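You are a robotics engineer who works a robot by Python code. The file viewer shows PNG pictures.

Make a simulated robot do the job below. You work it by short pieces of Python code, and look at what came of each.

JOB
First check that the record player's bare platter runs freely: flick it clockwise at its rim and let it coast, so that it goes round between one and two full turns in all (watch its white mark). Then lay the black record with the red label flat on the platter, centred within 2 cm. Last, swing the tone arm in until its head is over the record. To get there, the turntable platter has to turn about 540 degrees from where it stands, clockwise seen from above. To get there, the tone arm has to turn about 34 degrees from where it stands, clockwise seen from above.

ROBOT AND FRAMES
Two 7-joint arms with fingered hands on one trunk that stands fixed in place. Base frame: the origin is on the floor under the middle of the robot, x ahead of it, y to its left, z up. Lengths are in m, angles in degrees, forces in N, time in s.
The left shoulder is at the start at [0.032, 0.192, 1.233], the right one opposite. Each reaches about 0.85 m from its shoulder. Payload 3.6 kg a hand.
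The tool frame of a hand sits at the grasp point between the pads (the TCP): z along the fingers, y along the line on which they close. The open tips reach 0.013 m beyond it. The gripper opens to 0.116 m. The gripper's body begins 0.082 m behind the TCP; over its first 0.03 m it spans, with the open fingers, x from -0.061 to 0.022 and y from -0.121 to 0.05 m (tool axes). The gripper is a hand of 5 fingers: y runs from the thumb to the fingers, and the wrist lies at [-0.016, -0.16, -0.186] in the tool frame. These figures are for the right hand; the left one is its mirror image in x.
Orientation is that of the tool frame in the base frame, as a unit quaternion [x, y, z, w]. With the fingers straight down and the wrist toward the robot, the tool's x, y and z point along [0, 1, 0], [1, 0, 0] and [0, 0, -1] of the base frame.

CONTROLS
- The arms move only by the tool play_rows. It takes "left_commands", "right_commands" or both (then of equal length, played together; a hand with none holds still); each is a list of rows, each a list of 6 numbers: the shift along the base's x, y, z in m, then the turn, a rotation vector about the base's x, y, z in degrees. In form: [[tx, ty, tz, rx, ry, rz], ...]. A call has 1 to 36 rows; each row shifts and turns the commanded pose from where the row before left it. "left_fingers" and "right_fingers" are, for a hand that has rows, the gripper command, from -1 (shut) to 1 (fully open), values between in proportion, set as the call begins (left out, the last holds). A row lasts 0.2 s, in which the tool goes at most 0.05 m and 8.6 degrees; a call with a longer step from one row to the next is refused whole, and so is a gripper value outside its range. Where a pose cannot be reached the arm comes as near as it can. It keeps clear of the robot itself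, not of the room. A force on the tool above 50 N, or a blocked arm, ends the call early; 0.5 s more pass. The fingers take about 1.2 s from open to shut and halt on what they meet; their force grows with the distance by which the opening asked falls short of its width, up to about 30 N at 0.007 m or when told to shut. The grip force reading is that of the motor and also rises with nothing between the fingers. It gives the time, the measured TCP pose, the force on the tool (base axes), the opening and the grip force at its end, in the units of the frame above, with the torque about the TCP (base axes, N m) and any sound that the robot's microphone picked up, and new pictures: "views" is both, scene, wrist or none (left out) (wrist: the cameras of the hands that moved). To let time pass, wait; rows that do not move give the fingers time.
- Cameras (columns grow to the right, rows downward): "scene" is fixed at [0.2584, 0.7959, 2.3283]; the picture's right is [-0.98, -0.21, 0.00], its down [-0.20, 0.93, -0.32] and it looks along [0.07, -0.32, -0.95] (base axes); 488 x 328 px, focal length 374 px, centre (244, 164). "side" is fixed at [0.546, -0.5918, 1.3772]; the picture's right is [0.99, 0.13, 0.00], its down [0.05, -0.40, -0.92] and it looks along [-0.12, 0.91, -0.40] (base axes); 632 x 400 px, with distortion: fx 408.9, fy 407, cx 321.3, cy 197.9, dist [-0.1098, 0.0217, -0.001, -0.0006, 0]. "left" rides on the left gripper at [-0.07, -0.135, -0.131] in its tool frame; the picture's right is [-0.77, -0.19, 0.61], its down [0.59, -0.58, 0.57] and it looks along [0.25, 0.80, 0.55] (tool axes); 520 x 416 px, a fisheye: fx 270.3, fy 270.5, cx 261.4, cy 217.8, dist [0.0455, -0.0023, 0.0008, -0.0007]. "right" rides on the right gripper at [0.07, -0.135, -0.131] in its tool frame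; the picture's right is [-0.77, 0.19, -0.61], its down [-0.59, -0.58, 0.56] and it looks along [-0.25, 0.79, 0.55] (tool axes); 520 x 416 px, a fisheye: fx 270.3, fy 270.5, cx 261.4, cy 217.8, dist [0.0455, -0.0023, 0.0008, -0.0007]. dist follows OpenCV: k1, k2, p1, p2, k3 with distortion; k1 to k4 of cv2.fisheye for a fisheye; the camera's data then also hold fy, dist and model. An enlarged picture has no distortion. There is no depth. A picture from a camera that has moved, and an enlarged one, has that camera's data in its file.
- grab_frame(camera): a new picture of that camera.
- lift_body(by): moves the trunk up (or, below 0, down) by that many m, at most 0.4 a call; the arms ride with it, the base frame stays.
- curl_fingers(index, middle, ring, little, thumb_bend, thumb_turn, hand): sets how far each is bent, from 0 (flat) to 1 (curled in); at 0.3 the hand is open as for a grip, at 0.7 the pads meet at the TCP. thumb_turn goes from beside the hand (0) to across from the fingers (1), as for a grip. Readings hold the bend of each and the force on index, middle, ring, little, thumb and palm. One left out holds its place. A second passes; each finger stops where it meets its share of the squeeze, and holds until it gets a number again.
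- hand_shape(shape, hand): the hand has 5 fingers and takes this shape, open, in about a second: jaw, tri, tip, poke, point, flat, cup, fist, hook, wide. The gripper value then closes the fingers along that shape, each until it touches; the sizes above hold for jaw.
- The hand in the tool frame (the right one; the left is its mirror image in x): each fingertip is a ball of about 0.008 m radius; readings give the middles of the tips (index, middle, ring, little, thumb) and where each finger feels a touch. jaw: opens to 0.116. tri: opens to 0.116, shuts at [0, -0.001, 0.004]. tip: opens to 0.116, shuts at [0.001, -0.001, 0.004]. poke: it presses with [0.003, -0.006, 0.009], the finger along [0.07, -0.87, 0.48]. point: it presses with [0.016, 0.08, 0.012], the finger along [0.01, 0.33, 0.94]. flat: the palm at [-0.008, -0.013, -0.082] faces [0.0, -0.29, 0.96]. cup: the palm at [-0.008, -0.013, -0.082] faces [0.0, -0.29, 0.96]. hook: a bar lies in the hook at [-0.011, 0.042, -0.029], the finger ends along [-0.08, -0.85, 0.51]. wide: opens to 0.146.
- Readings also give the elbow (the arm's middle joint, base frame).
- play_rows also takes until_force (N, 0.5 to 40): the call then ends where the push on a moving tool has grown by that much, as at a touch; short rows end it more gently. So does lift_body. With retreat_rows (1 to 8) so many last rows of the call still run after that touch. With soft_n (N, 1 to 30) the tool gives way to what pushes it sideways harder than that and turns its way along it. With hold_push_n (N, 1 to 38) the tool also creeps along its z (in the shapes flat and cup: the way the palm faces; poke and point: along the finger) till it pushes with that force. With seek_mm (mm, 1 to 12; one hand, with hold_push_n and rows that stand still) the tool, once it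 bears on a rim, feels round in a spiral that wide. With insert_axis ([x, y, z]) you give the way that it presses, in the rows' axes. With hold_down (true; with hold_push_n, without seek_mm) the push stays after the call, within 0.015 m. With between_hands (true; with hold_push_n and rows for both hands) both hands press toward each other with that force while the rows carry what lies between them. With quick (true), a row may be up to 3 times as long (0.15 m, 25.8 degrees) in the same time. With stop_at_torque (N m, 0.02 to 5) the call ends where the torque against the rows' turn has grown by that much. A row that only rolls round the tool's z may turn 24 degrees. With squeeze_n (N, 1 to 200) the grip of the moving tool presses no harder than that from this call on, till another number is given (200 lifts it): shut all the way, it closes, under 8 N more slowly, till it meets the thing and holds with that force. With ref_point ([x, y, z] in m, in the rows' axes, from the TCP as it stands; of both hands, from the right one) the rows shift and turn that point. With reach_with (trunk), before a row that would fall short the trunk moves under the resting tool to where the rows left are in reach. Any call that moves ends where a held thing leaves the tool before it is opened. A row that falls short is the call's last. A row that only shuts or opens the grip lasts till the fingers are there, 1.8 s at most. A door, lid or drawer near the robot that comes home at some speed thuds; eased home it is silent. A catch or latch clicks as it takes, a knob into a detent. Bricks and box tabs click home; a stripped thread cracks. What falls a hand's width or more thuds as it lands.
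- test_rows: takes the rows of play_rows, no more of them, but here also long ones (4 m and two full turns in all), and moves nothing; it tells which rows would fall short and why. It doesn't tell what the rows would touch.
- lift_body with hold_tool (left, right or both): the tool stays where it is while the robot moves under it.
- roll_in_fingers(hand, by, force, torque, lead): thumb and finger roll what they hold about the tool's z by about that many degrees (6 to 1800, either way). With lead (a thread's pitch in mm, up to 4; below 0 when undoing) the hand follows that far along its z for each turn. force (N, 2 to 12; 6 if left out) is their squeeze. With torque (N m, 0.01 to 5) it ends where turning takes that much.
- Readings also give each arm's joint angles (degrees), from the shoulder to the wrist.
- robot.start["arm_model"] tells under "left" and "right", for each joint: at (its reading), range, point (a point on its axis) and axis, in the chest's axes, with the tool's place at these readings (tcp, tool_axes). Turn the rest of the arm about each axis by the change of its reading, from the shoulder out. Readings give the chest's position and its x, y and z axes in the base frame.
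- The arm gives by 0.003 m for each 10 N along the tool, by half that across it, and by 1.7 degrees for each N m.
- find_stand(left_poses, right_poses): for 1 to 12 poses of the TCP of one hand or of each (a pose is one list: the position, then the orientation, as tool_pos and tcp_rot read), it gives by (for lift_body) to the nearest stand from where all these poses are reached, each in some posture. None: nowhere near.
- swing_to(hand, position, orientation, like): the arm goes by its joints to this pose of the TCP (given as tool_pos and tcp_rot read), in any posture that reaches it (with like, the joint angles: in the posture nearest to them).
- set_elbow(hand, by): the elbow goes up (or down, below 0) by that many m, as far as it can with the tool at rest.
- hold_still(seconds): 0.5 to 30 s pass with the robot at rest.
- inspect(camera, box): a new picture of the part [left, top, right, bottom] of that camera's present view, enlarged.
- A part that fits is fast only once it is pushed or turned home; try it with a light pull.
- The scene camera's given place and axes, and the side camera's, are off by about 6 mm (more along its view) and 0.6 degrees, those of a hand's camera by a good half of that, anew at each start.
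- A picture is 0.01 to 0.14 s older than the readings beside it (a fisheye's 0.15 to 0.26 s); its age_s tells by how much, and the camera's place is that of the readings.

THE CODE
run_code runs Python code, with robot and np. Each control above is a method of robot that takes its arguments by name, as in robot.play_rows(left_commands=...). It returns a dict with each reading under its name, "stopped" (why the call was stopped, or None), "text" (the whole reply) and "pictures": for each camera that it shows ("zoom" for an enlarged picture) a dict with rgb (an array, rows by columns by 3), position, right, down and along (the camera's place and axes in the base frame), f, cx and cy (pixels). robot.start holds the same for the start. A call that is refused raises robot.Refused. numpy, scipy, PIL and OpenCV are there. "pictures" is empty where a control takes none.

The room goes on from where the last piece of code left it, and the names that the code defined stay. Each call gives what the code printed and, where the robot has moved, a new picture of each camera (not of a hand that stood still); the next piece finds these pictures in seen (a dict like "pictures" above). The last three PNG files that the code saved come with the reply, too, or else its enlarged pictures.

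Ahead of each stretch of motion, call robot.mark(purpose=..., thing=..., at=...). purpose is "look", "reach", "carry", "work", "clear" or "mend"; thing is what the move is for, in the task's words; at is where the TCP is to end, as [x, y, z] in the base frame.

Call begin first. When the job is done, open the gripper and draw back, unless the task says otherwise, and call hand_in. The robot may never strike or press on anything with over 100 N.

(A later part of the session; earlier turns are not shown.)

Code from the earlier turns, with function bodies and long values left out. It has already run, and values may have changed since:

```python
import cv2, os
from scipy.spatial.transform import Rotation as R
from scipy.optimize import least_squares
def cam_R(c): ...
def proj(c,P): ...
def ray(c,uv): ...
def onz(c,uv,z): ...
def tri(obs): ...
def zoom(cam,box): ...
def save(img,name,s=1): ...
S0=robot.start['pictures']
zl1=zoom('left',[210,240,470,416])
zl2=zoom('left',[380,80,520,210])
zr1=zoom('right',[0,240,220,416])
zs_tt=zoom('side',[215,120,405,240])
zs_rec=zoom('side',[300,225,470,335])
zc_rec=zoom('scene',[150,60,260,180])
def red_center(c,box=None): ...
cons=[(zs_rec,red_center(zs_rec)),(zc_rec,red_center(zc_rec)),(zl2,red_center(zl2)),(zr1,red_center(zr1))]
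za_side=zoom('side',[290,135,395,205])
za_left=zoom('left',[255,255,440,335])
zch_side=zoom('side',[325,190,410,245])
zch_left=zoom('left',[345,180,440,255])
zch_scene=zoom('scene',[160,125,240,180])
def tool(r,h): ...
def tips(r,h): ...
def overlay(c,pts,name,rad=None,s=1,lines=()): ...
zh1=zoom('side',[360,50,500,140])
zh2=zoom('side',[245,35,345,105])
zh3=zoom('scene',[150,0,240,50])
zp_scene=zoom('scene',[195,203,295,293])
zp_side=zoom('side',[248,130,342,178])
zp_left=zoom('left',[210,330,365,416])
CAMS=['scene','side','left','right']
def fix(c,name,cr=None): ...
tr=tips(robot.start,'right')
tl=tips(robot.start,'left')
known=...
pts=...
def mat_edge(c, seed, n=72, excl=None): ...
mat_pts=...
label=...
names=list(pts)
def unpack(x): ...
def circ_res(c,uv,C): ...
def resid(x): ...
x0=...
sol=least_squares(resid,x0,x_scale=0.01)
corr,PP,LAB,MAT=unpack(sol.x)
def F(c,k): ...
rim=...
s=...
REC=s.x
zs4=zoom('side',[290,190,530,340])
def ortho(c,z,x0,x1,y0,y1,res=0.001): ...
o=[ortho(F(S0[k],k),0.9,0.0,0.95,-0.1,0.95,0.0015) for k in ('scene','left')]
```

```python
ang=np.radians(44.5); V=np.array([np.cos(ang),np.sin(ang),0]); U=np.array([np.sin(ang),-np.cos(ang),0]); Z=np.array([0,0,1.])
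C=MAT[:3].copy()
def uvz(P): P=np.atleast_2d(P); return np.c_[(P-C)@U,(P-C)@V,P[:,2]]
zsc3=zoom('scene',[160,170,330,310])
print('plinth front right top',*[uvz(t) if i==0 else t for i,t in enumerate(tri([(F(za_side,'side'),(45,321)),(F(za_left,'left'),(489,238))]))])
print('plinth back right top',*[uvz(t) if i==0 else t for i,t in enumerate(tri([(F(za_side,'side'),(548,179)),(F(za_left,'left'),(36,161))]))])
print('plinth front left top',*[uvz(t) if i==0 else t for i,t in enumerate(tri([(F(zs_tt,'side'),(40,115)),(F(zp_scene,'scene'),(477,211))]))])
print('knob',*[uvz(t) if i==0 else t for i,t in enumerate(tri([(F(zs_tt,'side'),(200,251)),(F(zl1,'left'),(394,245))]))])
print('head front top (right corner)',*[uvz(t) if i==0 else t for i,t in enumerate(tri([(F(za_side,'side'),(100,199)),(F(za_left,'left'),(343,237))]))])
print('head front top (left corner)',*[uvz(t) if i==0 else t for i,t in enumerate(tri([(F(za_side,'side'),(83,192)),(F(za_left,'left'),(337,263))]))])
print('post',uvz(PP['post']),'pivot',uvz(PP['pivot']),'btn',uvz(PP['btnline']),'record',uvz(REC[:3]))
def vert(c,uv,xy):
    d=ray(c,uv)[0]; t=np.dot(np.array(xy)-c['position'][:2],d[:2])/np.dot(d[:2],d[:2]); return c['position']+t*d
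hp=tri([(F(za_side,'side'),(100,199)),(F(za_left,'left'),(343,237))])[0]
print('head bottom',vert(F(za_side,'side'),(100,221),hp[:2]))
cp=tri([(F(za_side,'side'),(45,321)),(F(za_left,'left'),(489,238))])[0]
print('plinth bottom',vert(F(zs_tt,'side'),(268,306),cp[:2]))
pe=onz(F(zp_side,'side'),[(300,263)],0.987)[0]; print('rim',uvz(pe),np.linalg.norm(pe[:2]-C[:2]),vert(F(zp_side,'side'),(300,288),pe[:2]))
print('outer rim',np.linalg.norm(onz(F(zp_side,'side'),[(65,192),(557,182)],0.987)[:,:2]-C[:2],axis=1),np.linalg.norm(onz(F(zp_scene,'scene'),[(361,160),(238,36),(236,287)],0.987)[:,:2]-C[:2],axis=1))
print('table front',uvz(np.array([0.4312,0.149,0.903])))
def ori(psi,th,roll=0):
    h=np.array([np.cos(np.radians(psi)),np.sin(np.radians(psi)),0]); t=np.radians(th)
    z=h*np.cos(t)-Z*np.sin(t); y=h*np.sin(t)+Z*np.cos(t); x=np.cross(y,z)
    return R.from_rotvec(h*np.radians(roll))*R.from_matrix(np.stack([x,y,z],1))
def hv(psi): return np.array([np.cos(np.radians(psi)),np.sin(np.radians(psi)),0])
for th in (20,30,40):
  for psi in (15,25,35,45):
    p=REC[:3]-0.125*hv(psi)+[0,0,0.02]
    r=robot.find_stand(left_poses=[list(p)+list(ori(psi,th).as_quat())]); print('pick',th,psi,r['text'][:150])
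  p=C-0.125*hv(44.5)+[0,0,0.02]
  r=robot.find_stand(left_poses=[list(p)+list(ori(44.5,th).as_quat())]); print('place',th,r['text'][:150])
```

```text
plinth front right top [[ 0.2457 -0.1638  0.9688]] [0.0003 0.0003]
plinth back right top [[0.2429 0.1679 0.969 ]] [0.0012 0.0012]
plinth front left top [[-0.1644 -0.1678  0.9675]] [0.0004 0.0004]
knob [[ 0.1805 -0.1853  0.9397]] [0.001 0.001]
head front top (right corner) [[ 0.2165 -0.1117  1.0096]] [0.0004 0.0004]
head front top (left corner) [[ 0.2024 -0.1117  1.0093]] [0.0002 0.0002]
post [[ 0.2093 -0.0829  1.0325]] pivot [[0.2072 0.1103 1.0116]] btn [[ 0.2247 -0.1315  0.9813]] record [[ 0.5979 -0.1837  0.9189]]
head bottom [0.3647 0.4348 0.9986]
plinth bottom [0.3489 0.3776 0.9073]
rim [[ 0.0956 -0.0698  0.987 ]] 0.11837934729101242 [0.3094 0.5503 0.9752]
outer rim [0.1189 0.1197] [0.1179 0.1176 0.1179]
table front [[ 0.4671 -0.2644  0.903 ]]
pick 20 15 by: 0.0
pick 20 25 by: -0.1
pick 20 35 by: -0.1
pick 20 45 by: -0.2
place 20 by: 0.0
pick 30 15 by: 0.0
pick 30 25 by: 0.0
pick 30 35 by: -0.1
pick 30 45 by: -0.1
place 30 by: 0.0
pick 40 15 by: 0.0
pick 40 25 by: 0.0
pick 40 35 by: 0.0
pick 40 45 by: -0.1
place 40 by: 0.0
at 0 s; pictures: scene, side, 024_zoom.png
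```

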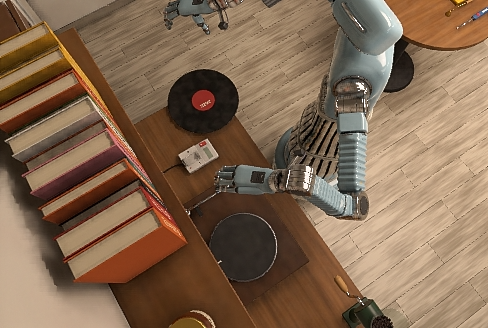

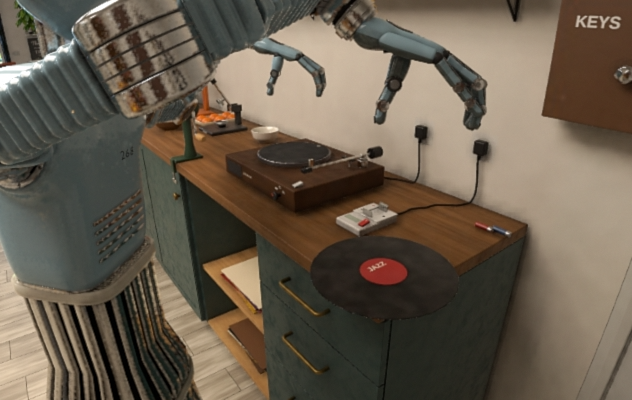

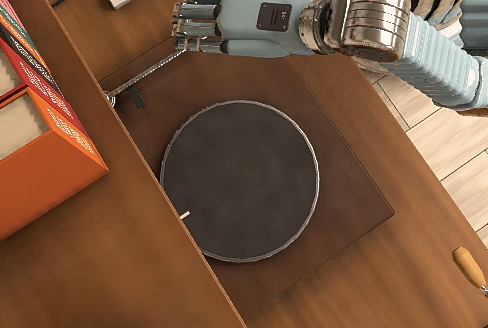

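```python
AM=robot.start['arm_model']
def fk(q,chest_p,chest_ax,h='left'):
    m=AM[h]; pts_=np.array(m['point'],float).copy(); ax=np.array(m['axis'],float).copy(); tcp=np.array(m['tcp'],float); T=np.array(m['tool_axes'],float).copy()
    dq=np.radians(np.array(q)-m['at'])
    for i in range(7):
        Rm=R.from_rotvec(ax[i]/np.linalg.norm(ax[i])*dq[i]).as_matrix(); o=pts_[i].copy()
        pts_[i+1:]=(pts_[i+1:]-o)@Rm.T+o; ax[i+1:]=ax[i+1:]@Rm.T; tcp=Rm@(tcp-o)+o; T=T@Rm.T
    A=np.array(chest_ax,float)
    return chest_p+tcp@A, R.from_matrix((T@A).T), chest_p+pts_@A
CP=np.array(robot.start['chest position']); CA=robot.start['chest axes']
rng=np.array(AM['left']['range'])
def ik_all(p,q,cp=CP,n=30,seed=0):
    rs=np.random.RandomState(seed); out=[]
    for i in range(n):
        q0=rs.uniform(rng[:,0],rng[:,1])
        def f(x):
            a,b,_=fk(x,cp,CA); return np.r_[(a-p)*10,(b*q.inv()).as_rotvec()]
        s=least_squares(f,q0,bounds=(rng[:,0],rng[:,1]),max_nfev=60)
        if s.cost<1e-7: out.append(s.x)
    return out
import time
for nm,p,q in (('pick25',REC[:3]-0.125*hv(25)+[0,0,0.025],ori(25,28)),('place',C-0.125*hv(44.5)+[0,0,0.025],ori(44.5,28))):
    sols=ik_all(p,q,n=24)
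    print(nm)
    for s in sorted(sols,key=lambda s:(round(s[5]/60),s[2])):
        P=fk(s,CP,CA)[2]; print('  ',np.round(s),'elbow',np.round(P[3],2),'wrist',np.round(P[5],2))
```

```text
pick25
   [ 20.  15. -68.  95. -89. -98.  91.] elbow [0.14 0.24 0.94] wrist [ 0.24 -0.03  0.89]
   [ 11.  10. -58.  94. -99. -87.  92.] elbow [0.1  0.22 0.92] wrist [ 0.24 -0.03  0.89]
   [   8.    8.  -54.   94. -102.  -82.   93.] elbow [0.08 0.21 0.92] wrist [ 0.24 -0.03  0.89]
   [   2.    3.  -48.   94. -110.  -74.   95.] elbow [0.05 0.19 0.92] wrist [ 0.24 -0.03  0.89]
   [  -5.   -5.  -39.   94. -122.  -63.  101.] elbow [0.01 0.15 0.92] wrist [ 0.24 -0.03  0.89]
   [  -9.  -10.  -34.   93. -130.  -58.  106.] elbow [-0.    0.12  0.93] wrist [ 0.24 -0.03  0.89]
   [ -15.  -20.  -26.   93. -147.  -50.  117.] elbow [-0.02  0.07  0.95] wrist [ 0.24 -0.03  0.89]
   [-12. -15. -30.  93.  42.  54. -70.] elbow [-0.01  0.1   0.94] wrist [ 0.24 -0.03  0.89]
   [-16. -22. -24.  93.  29.  49. -61.] elbow [-0.02  0.07  0.95] wrist [ 0.24 -0.03  0.89]
   [-17. -22. -24.  93.  29.  49. -60.] elbow [-0.02  0.06  0.95] wrist [ 0.24 -0.03  0.89]
   [-17. -23. -23.  93.  28.  48. -60.] elbow [-0.03  0.06  0.95] wrist [ 0.24 -0.03  0.89]
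   [-17. -23. -23.  93.  27.  48. -59.] elbow [-0.03  0.06  0.95] wrist [ 0.24 -0.03  0.89]
   [ 22.  16. -70.  95.  92. 100. -89.] elbow [0.15 0.24 0.94] wrist [ 0.24 -0.03  0.89]
place
   [ -43.   90.  -38.  118.  -64. -115.  155.] elbow [-0.03  0.5   1.23] wrist [0.02 0.42 0.96]
   [ -52.   84.  -25.  117.  -69. -108.  152.] elbow [-0.06  0.49  1.23] wrist [0.02 0.42 0.96]
   [ -56.   34.   16.  117. -100.  -54.  147.] elbow [-0.22  0.34  1.1 ] wrist [0.02 0.42 0.96]
   [ -54.   27.   21.  117. -106.  -46.  149.] elbow [-0.22  0.31  1.08] wrist [0.02 0.42 0.96]
   [ 18. -12. 112. 119.  97. -61. -86.] elbow [0.11 0.15 0.93] wrist [0.02 0.42 0.96]
   [-42.   5.  39. 118.  38.  23.  -5.] elbow [-0.18  0.22  1.  ] wrist [0.02 0.42 0.96]
   [-40.   2.  42. 118.  27.  21.   4.] elbow [-0.17  0.21  0.99] wrist [0.02 0.42 0.96]
   [ -37.   -0.   45.  118. -164.  -20. -166.] elbow [-0.16  0.2   0.98] wrist [0.02 0.42 0.96]
   [-34.  -3.  49. 118.   1.  19.  28.] elbow [-0.14  0.18  0.97] wrist [0.02 0.42 0.96]
   [-33.  -4.  50. 118.  -2.  19.  31.] elbow [-0.14  0.18  0.97] wrist [0.02 0.42 0.96]
   [ -18.  -13.   69.  119.  129.  -28. -106.] elbow [-0.06  0.15  0.94] wrist [0.02 0.42 0.96]
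   [-54.  28.  20. 117.  75.  48. -32.] elbow [-0.22  0.32  1.08] wrist [0.02 0.42 0.96]
   [ -1. -16.  90. 119. -71.  43.  88.] elbow [0.02 0.14 0.92] wrist [0.02 0.42 0.96]
   [-43.  90. -38. 118. 116. 115. -25.] elbow [-0.03  0.5   1.23] wrist [0.02 0.42 0.96]
   [139. 129. 138. 111. 113. 115. -22.] elbow [-0.02  0.49  1.24] wrist [0.02 0.42 0.96]
at 0 s; pictures: none, as the robot has not moved
```

```python
zg_side=zoom('side',[135,70,265,180]); zg_scene=zoom('scene',[310,258,410,328]); zsh=zoom('left',[0,0,200,140])
```

```text
at 0 s; pictures: 041_zoom.png, 042_zoom.png, 043_zoom.png
```

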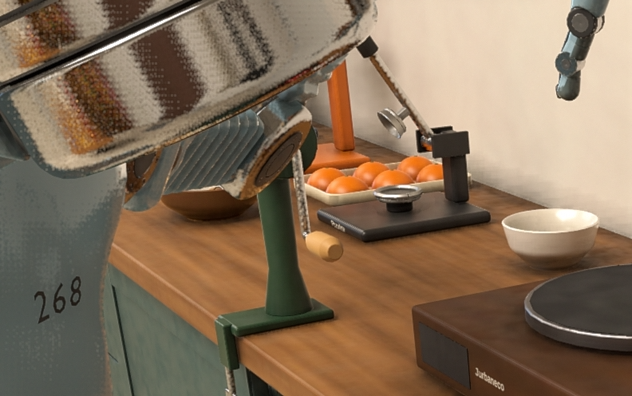

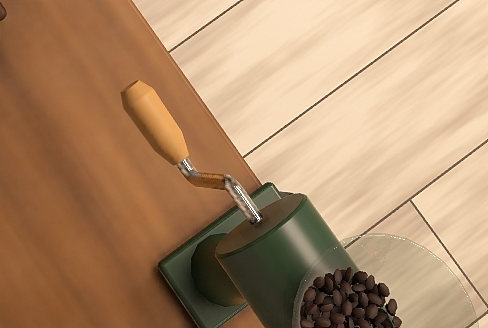

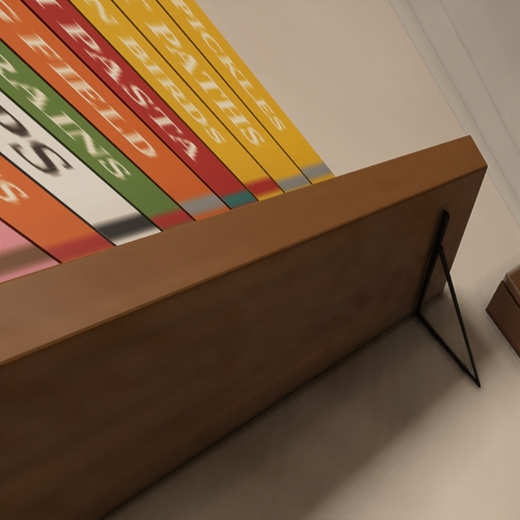

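```python
k=tri([(F(zg_side,'side'),(335,250)),(F(zg_scene,'scene'),(131,88))]); print('knob end',k,uvz(k[0]))
k=tri([(F(zg_side,'side'),(333,309)),(F(zg_scene,'scene'),(158,265))]); print('base corner',k,uvz(k[0]))
for z in (1.15,1.2,1.25,1.3): print('hopper',z,onz(F(zg_scene,'scene'),[(385,235),(295,320),(475,320)],z)[:,:2].ravel())
k=tri([(F(zsh,'left'),(470,136)),(F(S0['scene'],'scene'),(75,27))]); print('shelf corner',k,uvz(k[0]))
def rows_between(p0,q0,p1,q1,n=None,vmax=0.045,wmax=8.0,ease=True):
    d=np.array(p1)-p0; rv=(q1*q0.inv()).as_rotvec(degrees=True)
    if n is None: n=max(1,int(np.ceil(max(np.linalg.norm(d)/vmax,np.linalg.norm(rv)/wmax))))
    return [list(d/n)+list(rv/n) for _ in range(n)]
def rows_of(poses):
    return [list(np.array(b[0])-a[0])+list((b[1]*a[1].inv()).as_rotvec(degrees=True)) for a,b in zip(poses[:-1],poses[1:])]
from scipy.interpolate import PchipInterpolator, CubicSpline
from scipy.spatial.transform import Slerp
def smooth_path(keys,vmax=0.045,wmax=7.8,ramp=2.0,n=None):
    """keys: list of (pos,rot); a smooth curve through them, with eased ends"""
    P=np.array([k[0] for k in keys]); Q=R.concatenate([k[1] for k in keys])
    seg=[max(np.linalg.norm(P[i+1]-P[i])/vmax,np.degrees((Q[i+1]*Q[i].inv()).magnitude())/wmax,1e-3) for i in range(len(P)-1)]
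    s=np.r_[0,np.cumsum(seg)]; fp=PchipInterpolator(s,P); fq=Slerp(s,Q)
    ss=np.linspace(0,s[-1],600); PPs=fp(ss); QQ=fq(ss)
    c=np.r_[0,np.cumsum(np.maximum(np.linalg.norm(np.diff(PPs,axis=0),axis=1)/vmax,np.degrees((QQ[1:]*QQ[:-1].inv()).magnitude())/wmax))+1e-9*np.arange(599)]
    m=n or 1
    while True:
        w=np.minimum(1,np.minimum(np.arange(m)+1,m-np.arange(m))/(ramp+0.5)) if ramp else np.ones(m)
        if n or w.sum()>=c[-1]: break
        m+=1
    t=np.interp(np.r_[0,np.cumsum(w)]/w.sum()*c[-1],c,ss); t=np.clip(t,0,s[-1])
    return [(fp(x),fq(x)) for x in t]
IDX=np.array([-0.009,0.066,0.005])
qf=ori(18,96,roll=0)
for roll in (-12,12):
    qf=ori(18,96,roll); print(roll,qf.apply(np.array(robot.start['left_fingertips'])-IDX))
```

```text
knob end (array([-0.0315,  0.7038,  1.0109]), array([0., 0.])) [[-0.253  -0.2056  1.0109]]
base corner (array([-0.0911,  0.8179,  0.9117]), array([0.0011, 0.0011])) [[-0.376  -0.1681  0.9117]]
hopper 1.15 [-0.1664  0.7679 -0.1168  0.8281 -0.2246  0.8053]
hopper 1.2 [-0.1481  0.769  -0.1006  0.8267 -0.2038  0.8049]
hopper 1.25 [-0.1299  0.7702 -0.0845  0.8252 -0.1831  0.8044]
hopper 1.3 [-0.1116  0.7713 -0.0683  0.8238 -0.1623  0.8039]
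shelf corner (array([0.7865, 0.2976, 1.5566]), array([0.0026, 0.0026])) [[0.6101 0.0932 1.5566]]
-12 [[ 0.0002  0.0001  0.0003]
 [-0.0068  0.0176 -0.0037]
 [-0.0108  0.0351 -0.0036]
 [-0.0149  0.0557  0.0134]
 [-0.1286 -0.0288  0.0127]]
12 [[ 0.0002  0.      0.0003]
 [-0.0068  0.0175  0.0043]
 [-0.0103  0.0335  0.0117]
 [-0.0117  0.0457  0.0357]
 [-0.1267 -0.0348  0.0166]]
at 0 s; pictures: none, as the robot has not moved
```

```python
TH=np.radians(np.arange(0,360,1.0)); RR=np.linspace(0.092,0.107,6)
RING=np.stack([C[0]+np.outer(RR,np.cos(TH)),C[1]+np.outer(RR,np.sin(TH)),np.full((6,360),C[2])],-1).reshape(-1,3)
def mark_profile(c,k):
    Uv=proj(F(c,k),RING).astype(np.float32).reshape(6,360,2)
    g=c['rgb'].min(2).astype(np.float32)
    v=cv2.remap(g,Uv[...,0],Uv[...,1],cv2.INTER_LINEAR)
    p=np.median(v,0); 
    return p-0.5*(np.roll(p,9)+np.roll(p,-9))-0.5*np.abs(np.roll(p,9)-np.roll(p,-9))
BOX={'side':[248,130,342,178],'scene':[195,203,295,293]}
for k in ('side','scene'):
    t0=time.time(); r=robot.inspect(camera=k,box=BOX[k]); t1=time.time(); p=mark_profile(r['pictures']['zoom'],k); print(k,p.argmax(),p.max(),np.sort(p)[-12],t1-t0,time.time()-t1,r.keys(),r['text'][:200])
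    t0=time.time(); r=robot.grab_frame(camera=k); t1=time.time(); p=mark_profile(r['pictures'][k],k); print(k,p.argmax(),p.max(),np.sort(p)[-12],t1-t0,r.keys())
qf=ori(28,96,12)
def rimpose(a,r=0.112,dz=0.0,q=None):
    q=q or qf
    tip=C+r*hv(a)+[0,0,0.008+dz]; return (tip-q.apply(IDX),q)
p0,q0=tool(robot.start,'left')
path=smooth_path([(p0,q0),(rimpose(250,dz=0.07)[0]+[0.01,-0.005,0],qf),rimpose(250,dz=0.008)])
rows1=rows_of(path); print(len(rows1),np.round(rows1,3))
def flick_poses(dz,step=23.0,a0=250):
    ps=[rimpose(a0,dz=dz),rimpose(a0-0.52*step,0.113,dz),rimpose(a0-1.52*step,0.114,dz),rimpose(a0-2.52*step,0.114,dz)]
    L=np.radians(step)*0.113; t=hv(a0-2.52*step-90-6)
    p=ps[-1][0]
    for a,b in ((1,0.02),(0.55,0.022),(0.18,0.012)):
        p=p+t*L*a+[0,0,b]; ps.append((p,qf))
    return ps
fp=flick_poses(-0.002)
allr=rows1+rows_of([path[-1]]+fp)
print(np.round(np.linalg.norm(np.array(allr)[:,:3],axis=1),4)); print(fp[-1][0])
print(robot.test_rows(left_commands=allr)['text'])
```

```text
side 46 151.7373 19.05664 1.0320756435394287 0.025212526321411133 dict_keys(['stopped', 'text', '6.69 times; it has an f, cx and cy of its own', 'pictures']) 6.69 times; it has an f, cx and cy of its own
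side 311 49.833984 25.791016 1.4996252059936523 dict_keys(['stopped', 'text', 'taken', 'pictures'])
scene 44 133.35059 2.3393555 0.40751051902770996 0.0072400569915771484 dict_keys(['stopped', 'text', '3.64 times; it has an f, cx and cy of its own', 'pictures']) 3.64 times; it has an f, cx and cy of its own
scene 44 105.20166 2.354004 0.8254086971282959 dict_keys(['stopped', 'text', 'taken', 'pictures'])
8 [[-0.014  0.003 -0.007  0.749  0.64   2.074]
 [-0.027  0.006 -0.016  1.556  1.329  4.307]
 [-0.031  0.008 -0.024  2.068  1.766  5.725]
 [-0.027  0.007 -0.029  2.222  1.898  6.154]
 [-0.019  0.006 -0.032  2.272  1.94   6.29 ]
 [-0.011  0.004 -0.036  1.426  1.218  3.95 ]
 [-0.005  0.003 -0.032  0.     0.     0.   ]
 [-0.001  0.001 -0.016  0.     0.     0.   ]]
[0.0161 0.0321 0.0401 0.04   0.038  0.0376 0.0321 0.0161 0.01   0.0235 0.0453 0.0455 0.0496 0.0333 0.0145]
[0.1122 0.6968 1.0624]
every row is in reach
left fingertips at the last pose, as now bent (base frame): [[0.171, 0.722, 1.05], [0.163, 0.738, 1.054], [0.155, 0.753, 1.062], [0.152, 0.764, 1.085], [0.052, 0.665, 1.066]]
at 0 s; pictures: scene, side, 044_zoom.png, 046_zoom.png
```

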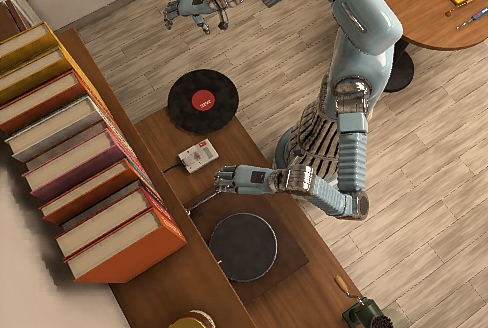

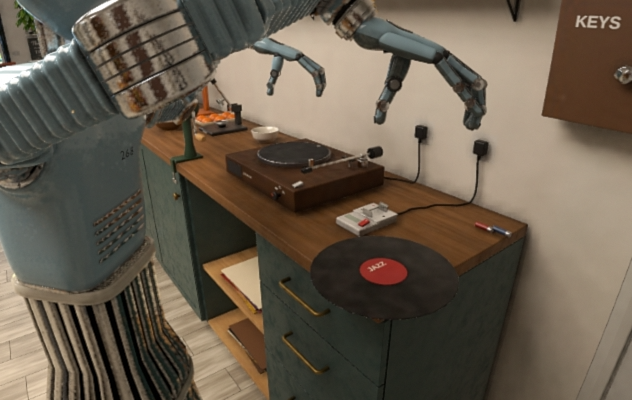

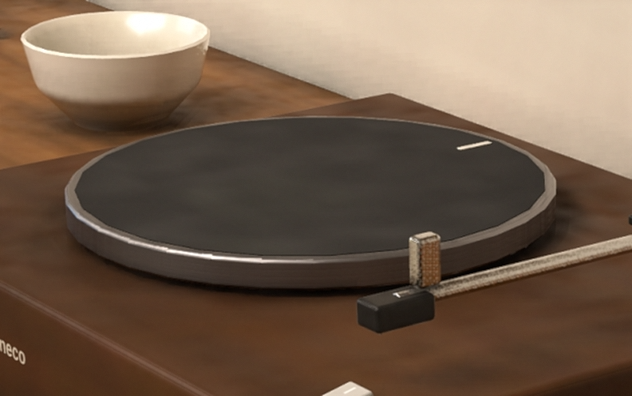

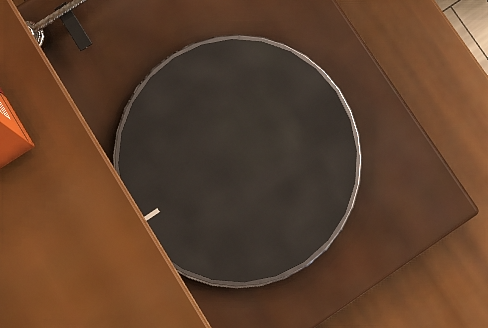

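```python
def show(r,h='left'):
    print('t',r['time'],'stopped',r['stopped'])
    for k in ('tool_pos','tcp_rot','force','ft_torque','opening','bend','finger forces','fingertips','joint angles','elbow'):
        print(' ',k,r.get(h+'_'+k))
    for k in r:
        if ('touch' in k or 'sound' in k or 'heard' in k): print(' ',k,r[k])
robot.mark(purpose='reach',thing="the record player's platter, at its rim",at=[float(x) for x in rimpose(250)[0]])
r=robot.play_rows(left_commands=rows1); show(r); print(tips(r,'left')[0],rimpose(250,dz=0.008)[0])
cur=path[-1]
z=zoom('side',[240,105,340,175]); overlay(F(z,'side'),tips(r,'left'),'a.png',0.008)
z2=zoom('scene',[195,195,305,293]); overlay(F(z2,'scene'),tips(r,'left'),'b.png',0.008)
```

```text
t 2.1 stopped None
  tool_pos [0.194, 0.5382, 1.0197]
  tcp_rot [0.507, 0.854, 0.009, -0.117]
  force [-0.2, -0.5, 0.2]
  ft_torque [0.02, 0.0, 0.01]
  opening 0.1161
  bend [0.3, 0.3, 0.3, 0.3, 0.3, 0.98]
  finger forces [0.0, 0.1, 0.0, 0.0, 0.0, 0.1]
  fingertips [[-0.009, 0.0662, 0.0047], [0.0102, 0.0649, 0.0048], [0.0277, 0.0661, 0.0008], [0.0445, 0.0664, -0.0203], [0.0004, -0.0661, 0.0038]]
  joint angles [-37.5, 36.1, 66.1, 139.7, 53.4, -86.9, 7.7]
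  elbow [-0.1494, 0.3811, 1.0584]
[0.2547 0.5632 1.0064] [0.1936 0.5373 1.0184]
at 2 s; pictures: scene, left, side, a.png, b.png
```

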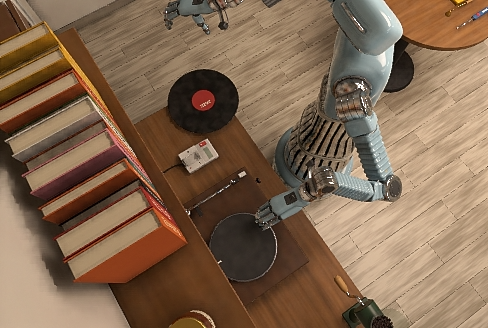

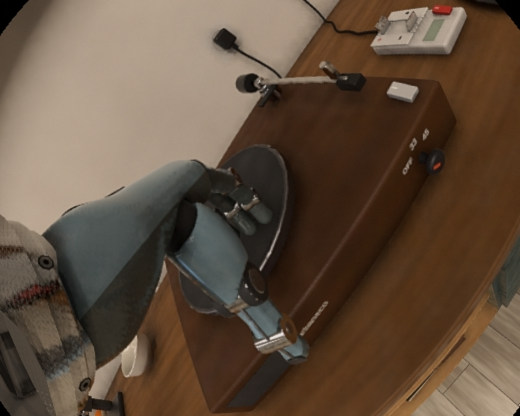

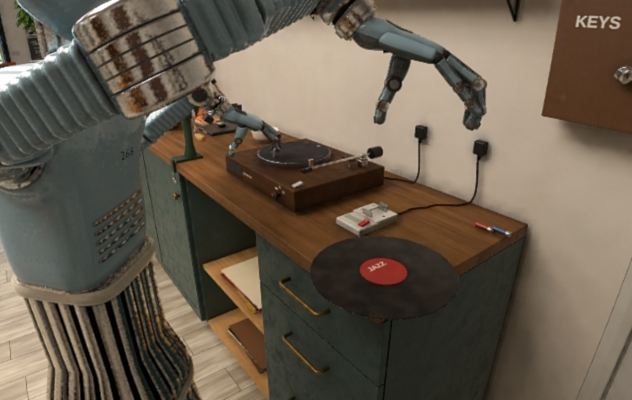

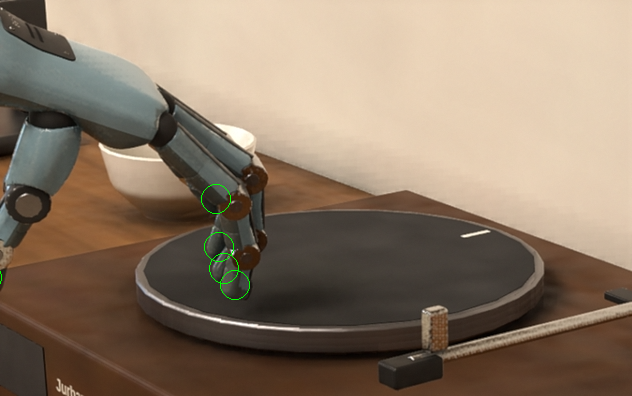

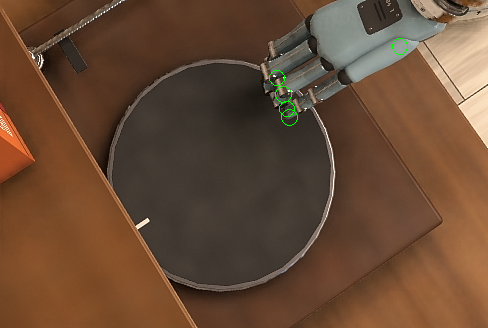

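```python
r=robot.play_rows(left_commands=[[0,0,-0.003,0,0,0]]*2+[[0,0,-0.0015,0,0,0]]*6,until_force=2.0); print(r['text']); print(tips(r,'left')[0])
```

```text
time: 4.0
left_tool_pos: [0.193, 0.5378, 1.0092]
left_tcp_rot: [0.507, 0.854, 0.01, -0.115]
left_force: [1.7, -0.7, 0.2]
left_ft_torque: [0.02, -0.08, 0.0]
left_opening: 0.1161
left_gripper_force: 0.0
left_shape: jaw
left_bend: [0.3, 0.3, 0.3, 0.3, 0.3, 0.98]
left_finger forces: [0.8, 0.1, 0.0, 0.1, 0.0, 0.0]
left_fingertips: [[-0.0089, 0.0664, 0.0036], [0.0102, 0.0649, 0.0048], [0.0277, 0.0661, 0.0008], [0.0445, 0.0664, -0.0203], [0.0004, -0.0661, 0.0038]]
left_touch: [[-0.0134, 0.0708, 0.012], -, -, -, -]
left_joint angles: [-37.5, 34.4, 64.6, 139.3, 51.9, -85.3, 6.6]
left_elbow: [-0.1499, 0.3745, 1.0547]
right_tool_pos: [0.6189, 0.0189, 1.2509]
right_tcp_rot: [0.707, 0.707, -0.001, -0.001]
right_force: [-0.6, 0.0, -0.9]
right_ft_torque: [0.01, 0.01, 0.0]
right_opening: 0.1159
right_gripper_force: 0.1
right_shape: jaw
right_bend: [0.3, 0.3, 0.3, 0.3, 0.3, 0.98]
right_finger forces: [0.0, 0.0, 0.1, 0.0, 0.0, 0.0]
right_fingertips: [[0.0086, 0.0657, 0.0052], [-0.0095, 0.0654, 0.0048], [-0.0279, 0.067, -0.0003], [-0.0431, 0.0661, -0.0199], [-0.0003, -0.0671, 0.0037]]
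right_joint angles: [107.0, 41.0, -65.6, 86.4, -116.8, 86.4, -112.3]
right_elbow: [0.3456, -0.2526, 1.3624]
left joints allow a turn about the tool's z of: [140.0, -10.0]
trunk travel left (down, up): [-0.424, 0.338]
chest position: [0.0198, 0.0005, 1.231]
chest axes: [[0.9979, 0.0, -0.0645], [0.0, 1.0, -0.0002], [0.0645, 0.0002, 0.9979]]
stopped in row 7 (left hand): the force on the tool changed by as much as was asked; the commanded pose now lies on the row's line, as far along as the tool got
[0.2541 0.5628 0.9972]
at 4 s; pictures: scene, left, side
```

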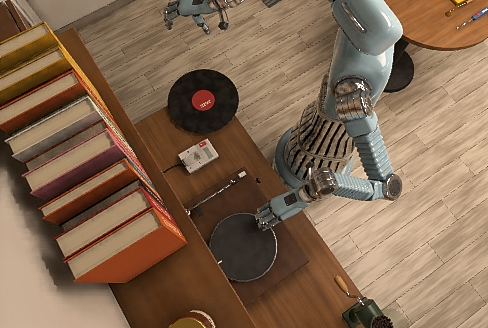

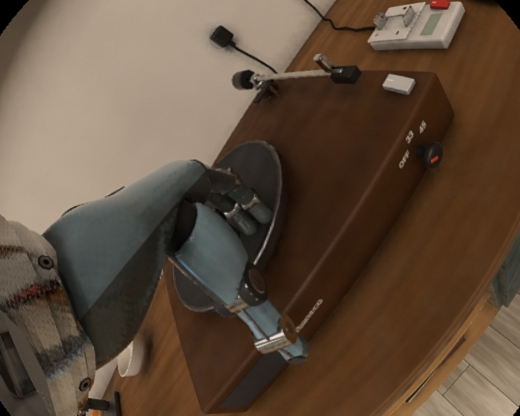

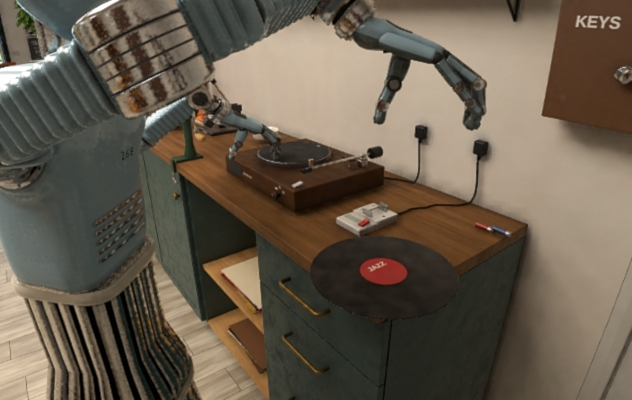

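```python
pt,_=tool(r,'left'); dz0=pt[2]-rimpose(250)[0][2]; print('dz0',dz0)
fp=flick_poses(dz0-0.0025); fp[0]=rimpose(250,dz=dz0)
rows2=rows_of(fp)
track=[(r['time'],0.0,0)]; frames=[]
def read_mark():
    zs=robot.inspect(camera='side',box=BOX['side'])['pictures']['zoom']; zc=robot.inspect(camera='scene',box=BOX['scene'])['pictures']['zoom']
    a=mark_profile(zs,'side'); b=mark_profile(zc,'scene'); frames.append((zs,zc))
    a[298:320]=np.minimum(a[298:320],20)
    s=np.maximum(np.roll(a,-1),0)+np.maximum(np.roll(b,1),0); s=s+np.roll(s,1)+np.roll(s,-1)
    return int(s.argmax()),(int(a.argmax()),round(float(a.max())),int(b.argmax()),round(float(b.max())))
def follow(r,total,w0,hover):
    T=[];A=[]; last=total
    for i in range(40):
        m,info=read_mark(); a=(45-m)%360
        a=a+360*np.ceil((last-15-a)/360); last=a; T.append(r['time']); A.append(a); print(r['time'],m,a,info)
        if len(A)>=3 and abs(A[-1]-A[-2])<=1 and abs(A[-2]-A[-3])<=3: break
        if len(A)>=5:
            w=(A[-1]-A[-2])/(T[-1]-T[-2]); wp=(A[-4]-A[-5])/(T[-4]-T[-5]); al=max((wp-w)/(T[-1]-T[-4]),0.5)
            if A[-1]+w*1.5>690 and A[-1]+0.7*w*w/al>712:
                print('would pass two turns: brake')
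                robot.mark(purpose='mend',thing='the platter, which runs too far',at=[float(x) for x in rimpose(192)[0]])
                rr=robot.play_rows(left_commands=rows_of(smooth_path([hover,rimpose(190,dz=dz0-0.003)],ramp=0))+[[0]*6]*2); return rr,T,A
        r=robot.hold_still(seconds=0.5)
    return r,T,A
robot.mark(purpose='work',thing='the platter: flick it clockwise at its rim and let it coast',at=[float(x) for x in fp[-1][0]])
r=robot.play_rows(left_commands=rows2); cur=fp[-1]; print(r['stopped'])
r,T1,A1=follow(r,30,115,cur); show(r)
```

```text
dz0 -0.0012391049743767368
None
5.5 287 118.0 (288, 157, 287, 162)
6.1 260 145.0 (261, 159, 261, 149)
6.8 256 149.0 (256, 160, 257, 151)
7.3 256 149.0 (256, 160, 257, 150)
7.8 256 149.0 (256, 160, 257, 151)
t 7.8 stopped None
  tool_pos [0.111, 0.6975, 1.0612]
  tcp_rot [0.507, 0.854, 0.009, -0.115]
  force [-0.2, -0.5, 0.7]
  ft_torque [0.01, 0.03, -0.01]
  opening 0.1161
  bend [0.3, 0.3, 0.3, 0.3, 0.3, 0.98]
  finger forces [0.0, 0.1, 0.0, 0.0, 0.1, 0.0]
  fingertips [[-0.0087, 0.0654, 0.005], [0.0102, 0.0649, 0.0048], [0.0277, 0.0661, 0.0008], [0.0445, 0.0664, -0.0203], [0.0004, -0.0661, 0.0038]]
  joint angles [-45.0, 45.9, 80.6, 103.1, 71.7, -77.8, -20.3]
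  elbow [-0.1632, 0.4142, 1.1224]
at 8 s; pictures: scene, left, side, 067_zoom.png, 069_zoom.png, 070_zoom.png
```

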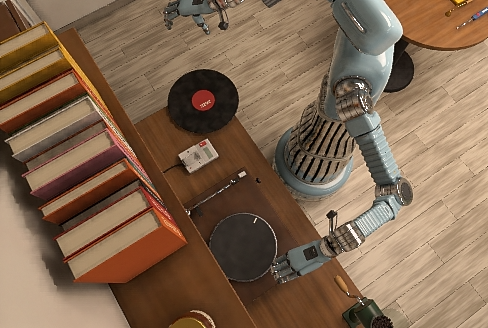

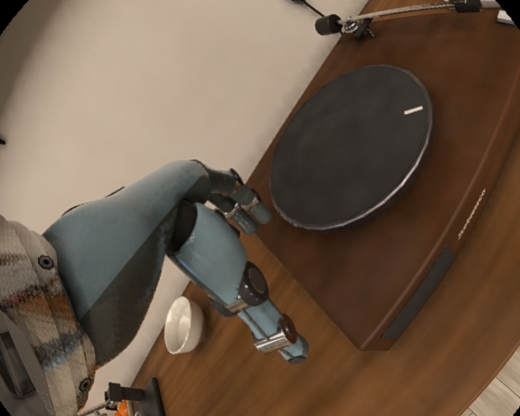

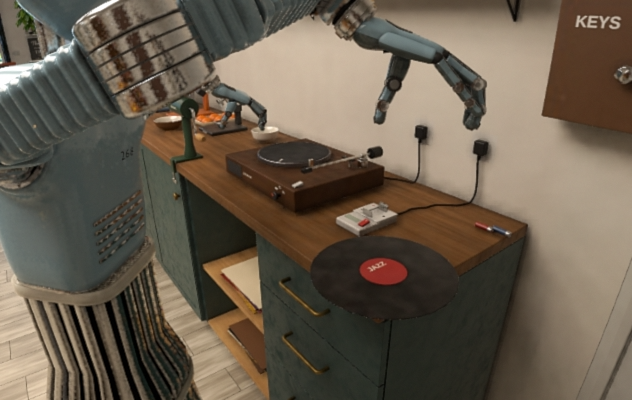

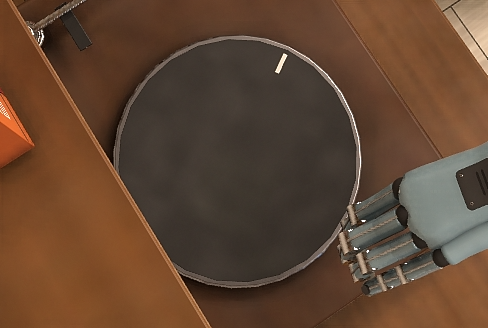

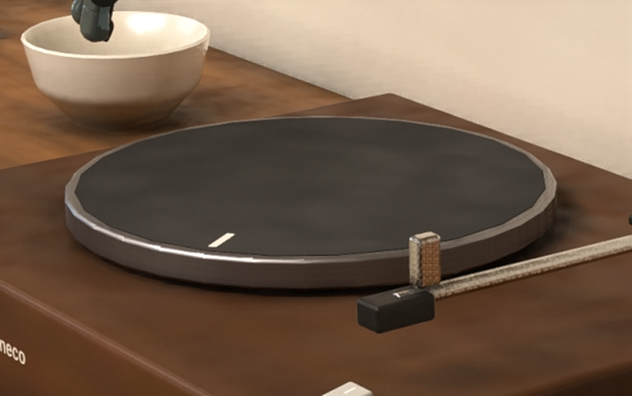

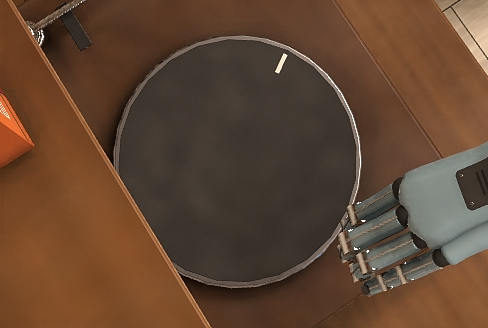

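```python
a0=255; dzc=dz0-0.0028
back=smooth_path([cur,rimpose(225,0.11,dz=0.035),rimpose(a0-3,0.112,dz=0.012),rimpose(a0,0.112,dz=dzc)],ramp=2.0)
rows3=rows_of(back)
ps=[rimpose(a0,0.112,dzc),rimpose(a0-26,0.1145,dzc),rimpose(a0-72,0.1145,dzc)]
t=hv(a0-72-90-8); p=ps[-1][0]
for a,b in ((0.090,0.03),(0.03,0.025),(0.006,0.008)):
    p=p+t*a+[0,0,b]; ps.append((p,qf))
rows4=rows_of(ps); print(np.round(rows3,3)); print(np.round(rows4,3),ps[-1][0])
tt=robot.test_rows(left_commands=rows3+rows4)['text']; print(tt)
if 'every row is in reach' in tt:
    robot.mark(purpose='reach',thing="the platter's rim, for a stronger flick",at=[float(x) for x in back[-1][0]])
    r=robot.play_rows(left_commands=rows3); cur=back[-1]; show(r); print(tips(r,'left')[:2]); print(read_mark())
```

```text
[[ 0.001 -0.016 -0.     0.     0.     0.   ]
 [ 0.004 -0.032 -0.001  0.     0.     0.   ]
 [ 0.012 -0.038 -0.004  0.     0.     0.   ]
 [ 0.018 -0.035 -0.007  0.     0.     0.   ]
 [ 0.027 -0.027 -0.01   0.     0.     0.   ]
 [ 0.024 -0.012 -0.016  0.     0.     0.   ]
 [ 0.005 -0.001 -0.015  0.     0.     0.   ]]
[[-0.046  0.022  0.     0.     0.     0.   ]
 [-0.039  0.08   0.     0.     0.     0.   ]
 [ 0.008  0.09   0.03   0.     0.     0.   ]
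 [ 0.003  0.03   0.025  0.     0.     0.   ]
 [ 0.001  0.006  0.008  0.     0.     0.   ]] [0.1286 0.762  1.0694]
every row is in reach
left fingertips at the last pose, as now bent (base frame): [[0.187, 0.788, 1.056], [0.179, 0.804, 1.06], [0.172, 0.818, 1.069], [0.168, 0.83, 1.092], [0.068, 0.73, 1.073]]
t 9.5 stopped None
  tool_pos [0.2021, 0.5336, 1.0077]
  tcp_rot [0.505, 0.855, 0.013, -0.114]
  force [-0.5, 0.6, 3.8]
  ft_torque [0.11, -0.22, 0.03]
  opening 0.1161
  bend [0.29, 0.3, 0.3, 0.3, 0.3, 0.98]
  finger forces [3.9, 0.1, 0.0, 0.1, 0.1, 0.0]
  fingertips [[-0.0078, 0.0672, 0.004], [0.0102, 0.0649, 0.0048], [0.0277, 0.0661, 0.0008], [0.0445, 0.0664, -0.0203], [0.0004, -0.0661, 0.0038]]
  joint angles [-39.2, 36.8, 61.8, 139.8, 50.3, -83.0, 10.6]
  elbow [-0.1545, 0.3829, 1.0671]
  left_touch [[-0.0118, 0.0731, 0.011], None, None, None, None]
[[0.2633 0.5603 0.9959]
 [0.2528 0.5748 0.9991]]
(236, (307, 20, 235, 49))
at 10 s; pictures: scene, left, side, 074_zoom.png, 075_zoom.png
```

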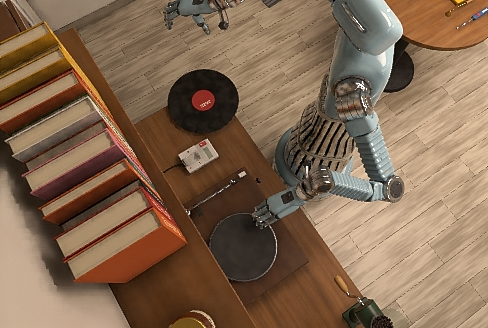

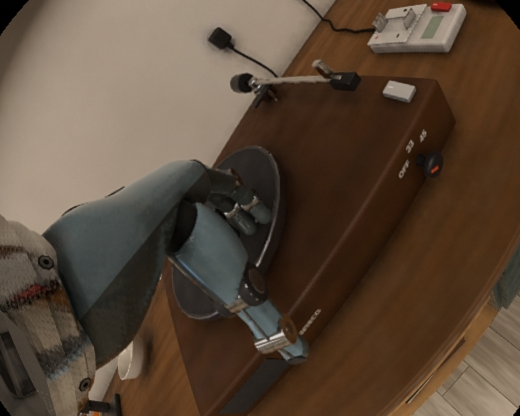

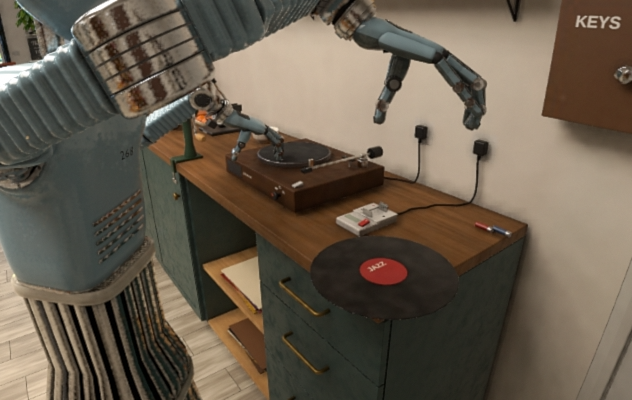

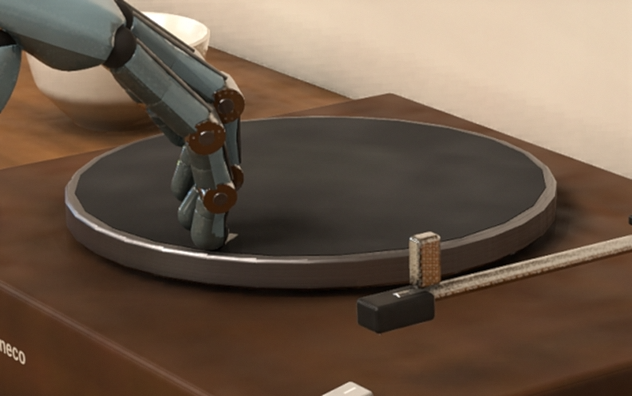

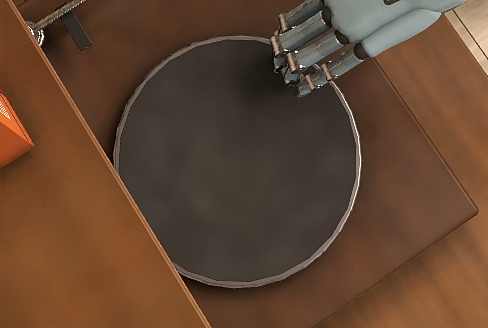

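```python
robot.mark(purpose='work',thing='the platter: flick it clockwise at its rim and let it coast',at=[float(x) for x in ps[-1][0]])
r=robot.play_rows(left_commands=rows4,quick=True); cur=ps[-1]; print(r['stopped'])
r,T2,A2=follow(r,190,230,cur); show(r)
```

```text
None
11.1 12 393.0 (13, 157, 6, 160)
11.8 285 480.0 (291, 160, 285, 152)
12.4 239 526.0 (240, 165, 238, 170)
13.0 216 549.0 (216, 170, 217, 161)
13.6 213 552.0 (213, 162, 214, 149)
14.1 213 552.0 (213, 163, 214, 149)
t 14.1 stopped None
  tool_pos [0.1273, 0.7619, 1.0695]
  tcp_rot [0.507, 0.854, 0.009, -0.116]
  force [0.0, 0.1, 0.0]
  ft_torque [0.01, 0.0, 0.03]
  opening 0.1161
  bend [0.3, 0.3, 0.3, 0.3, 0.3, 0.98]
  finger forces [0.0, 0.0, 0.0, 0.0, 0.0, 0.0]
  fingertips [[-0.0092, 0.0663, 0.0052], [0.0102, 0.0649, 0.0048], [0.0277, 0.0661, 0.0008], [0.0445, 0.0664, -0.0203], [0.0004, -0.0661, 0.0038]]
  joint angles [-42.7, 56.7, 78.0, 84.5, 73.5, -74.2, -27.5]
  elbow [-0.1242, 0.4496, 1.1499]
at 14 s; pictures: scene, left, side, 091_zoom.png, 093_zoom.png, 094_zoom.png
```

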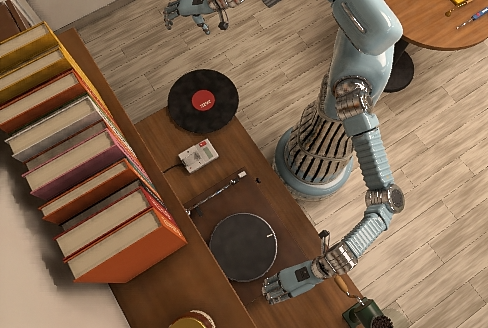

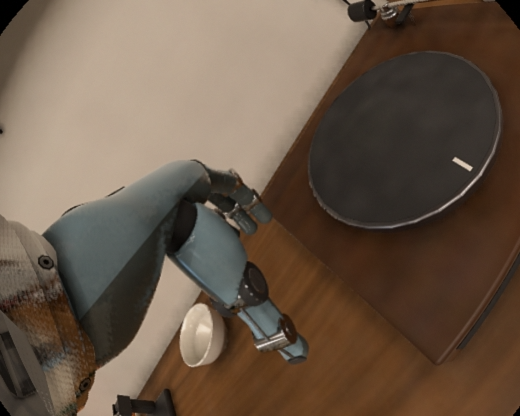

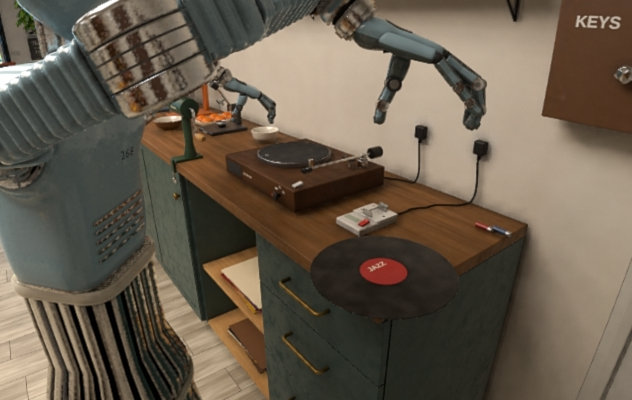

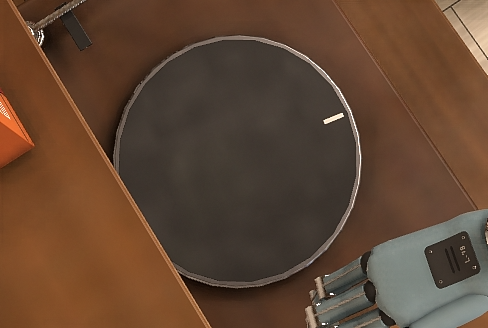

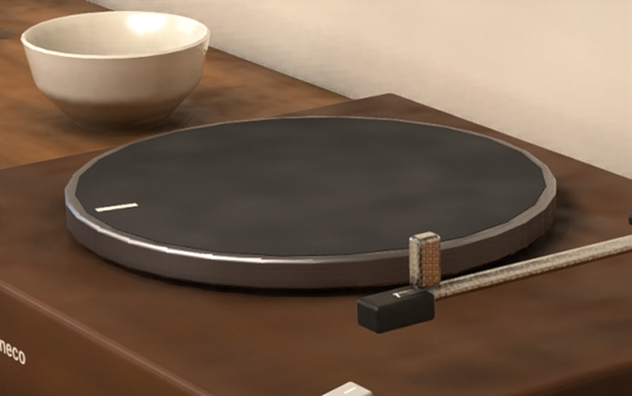

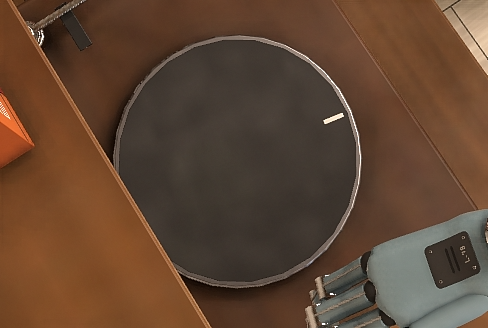

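```python
RC=REC[:3].copy()
def grasp_pose(psi,th,Tt=np.array([0,-0.032,0.006]),depth=0.023,back=0.0,up=0.0,centre=None,ztop=None):
    c=RC if centre is None else centre; q=ori(psi,th)
    t=c-(0.1484-depth+back)*hv(psi); t[2]=(c[2] if ztop is None else ztop)-0.003-0.009+up
    return t-q.apply(Tt),q
for psi,th in ((25,28),(20,28),(30,28),(25,35)):
    pre=grasp_pose(psi,th,back=0.045); g=grasp_pose(psi,th)
    keys=[cur,(np.array([0.30,0.64,1.12]),ori(30,62,4)),(np.array([0.43,0.44,1.12]),ori(28,36)),(np.array([0.45,0.19,1.05]),ori(psi,th)),(pre[0]+[0,0.005,0.045],pre[1]),pre]
    path=smooth_path(keys); rows=rows_of(path)
    print(psi,th,len(rows),pre[0],g[0]); print(robot.test_rows(left_commands=rows+rows_of(smooth_path([pre,g])))['text'])
```

```text
25 28 23 [0.4348 0.0444 0.938 ] [0.4756 0.0634 0.938 ]
left hand would fall short: row 15 (row 15: the arm would meet the robot's body; short by 0.043 m and 1.0 degrees; another posture of the arm reaches the last pose; with reach_with the robot looks for a place from which the rows are in reach)
left fingertips at the last pose, as now bent (base frame): [[0.51, 0.07, 0.994], [0.502, 0.087, 0.994], [0.491, 0.102, 0.997], [0.468, 0.109, 1.006], [0.449, 0.052, 0.877]]
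20 28 22 [0.4294 0.0573 0.938 ] [0.4717 0.0727 0.938 ]
left hand would fall short: row 14 (row 14: the arm would meet the robot's body; short by 0.008 m and 0.0 degrees; another posture of the arm reaches the last pose; with reach_with the robot looks for a place from which the rows are in reach)
left fingertips at the last pose, as now bent (base frame): [[0.507, 0.076, 0.994], [0.5, 0.094, 0.994], [0.49, 0.11, 0.996], [0.468, 0.119, 1.006], [0.444, 0.063, 0.877]]
30 28 23 [0.4412 0.0319 0.938 ] [0.4802 0.0544 0.938 ]
left hand would fall short: row 14 (row 14: the arm would meet the robot's body; short by 0.019 m and 1.0 degrees; another posture of the arm reaches the last pose; with reach_with the robot looks for a place from which the rows are in reach)
left fingertips at the last pose, as now bent (base frame): [[0.514, 0.064, 0.994], [0.505, 0.081, 0.994], [0.492, 0.094, 0.997], [0.468, 0.099, 1.006], [0.455, 0.041, 0.877]]
25 35 23 [0.4381 0.0459 0.9366] [0.4789 0.065  0.9366]
left hand would fall short: row 13 (row 13: joint 4 at its end (1 is at the shoulder); short by 0.007 m and 0.0 degrees; another posture of the arm reaches the last pose; with reach_with the robot looks for a place from which the rows are in reach)
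left fingertips at the last pose, as now bent (base frame): [[0.52, 0.075, 0.988], [0.512, 0.092, 0.988], [0.5, 0.107, 0.991], [0.479, 0.114, 1.002], [0.446, 0.05, 0.88]]
at 14 s; pictures: scene, side
```

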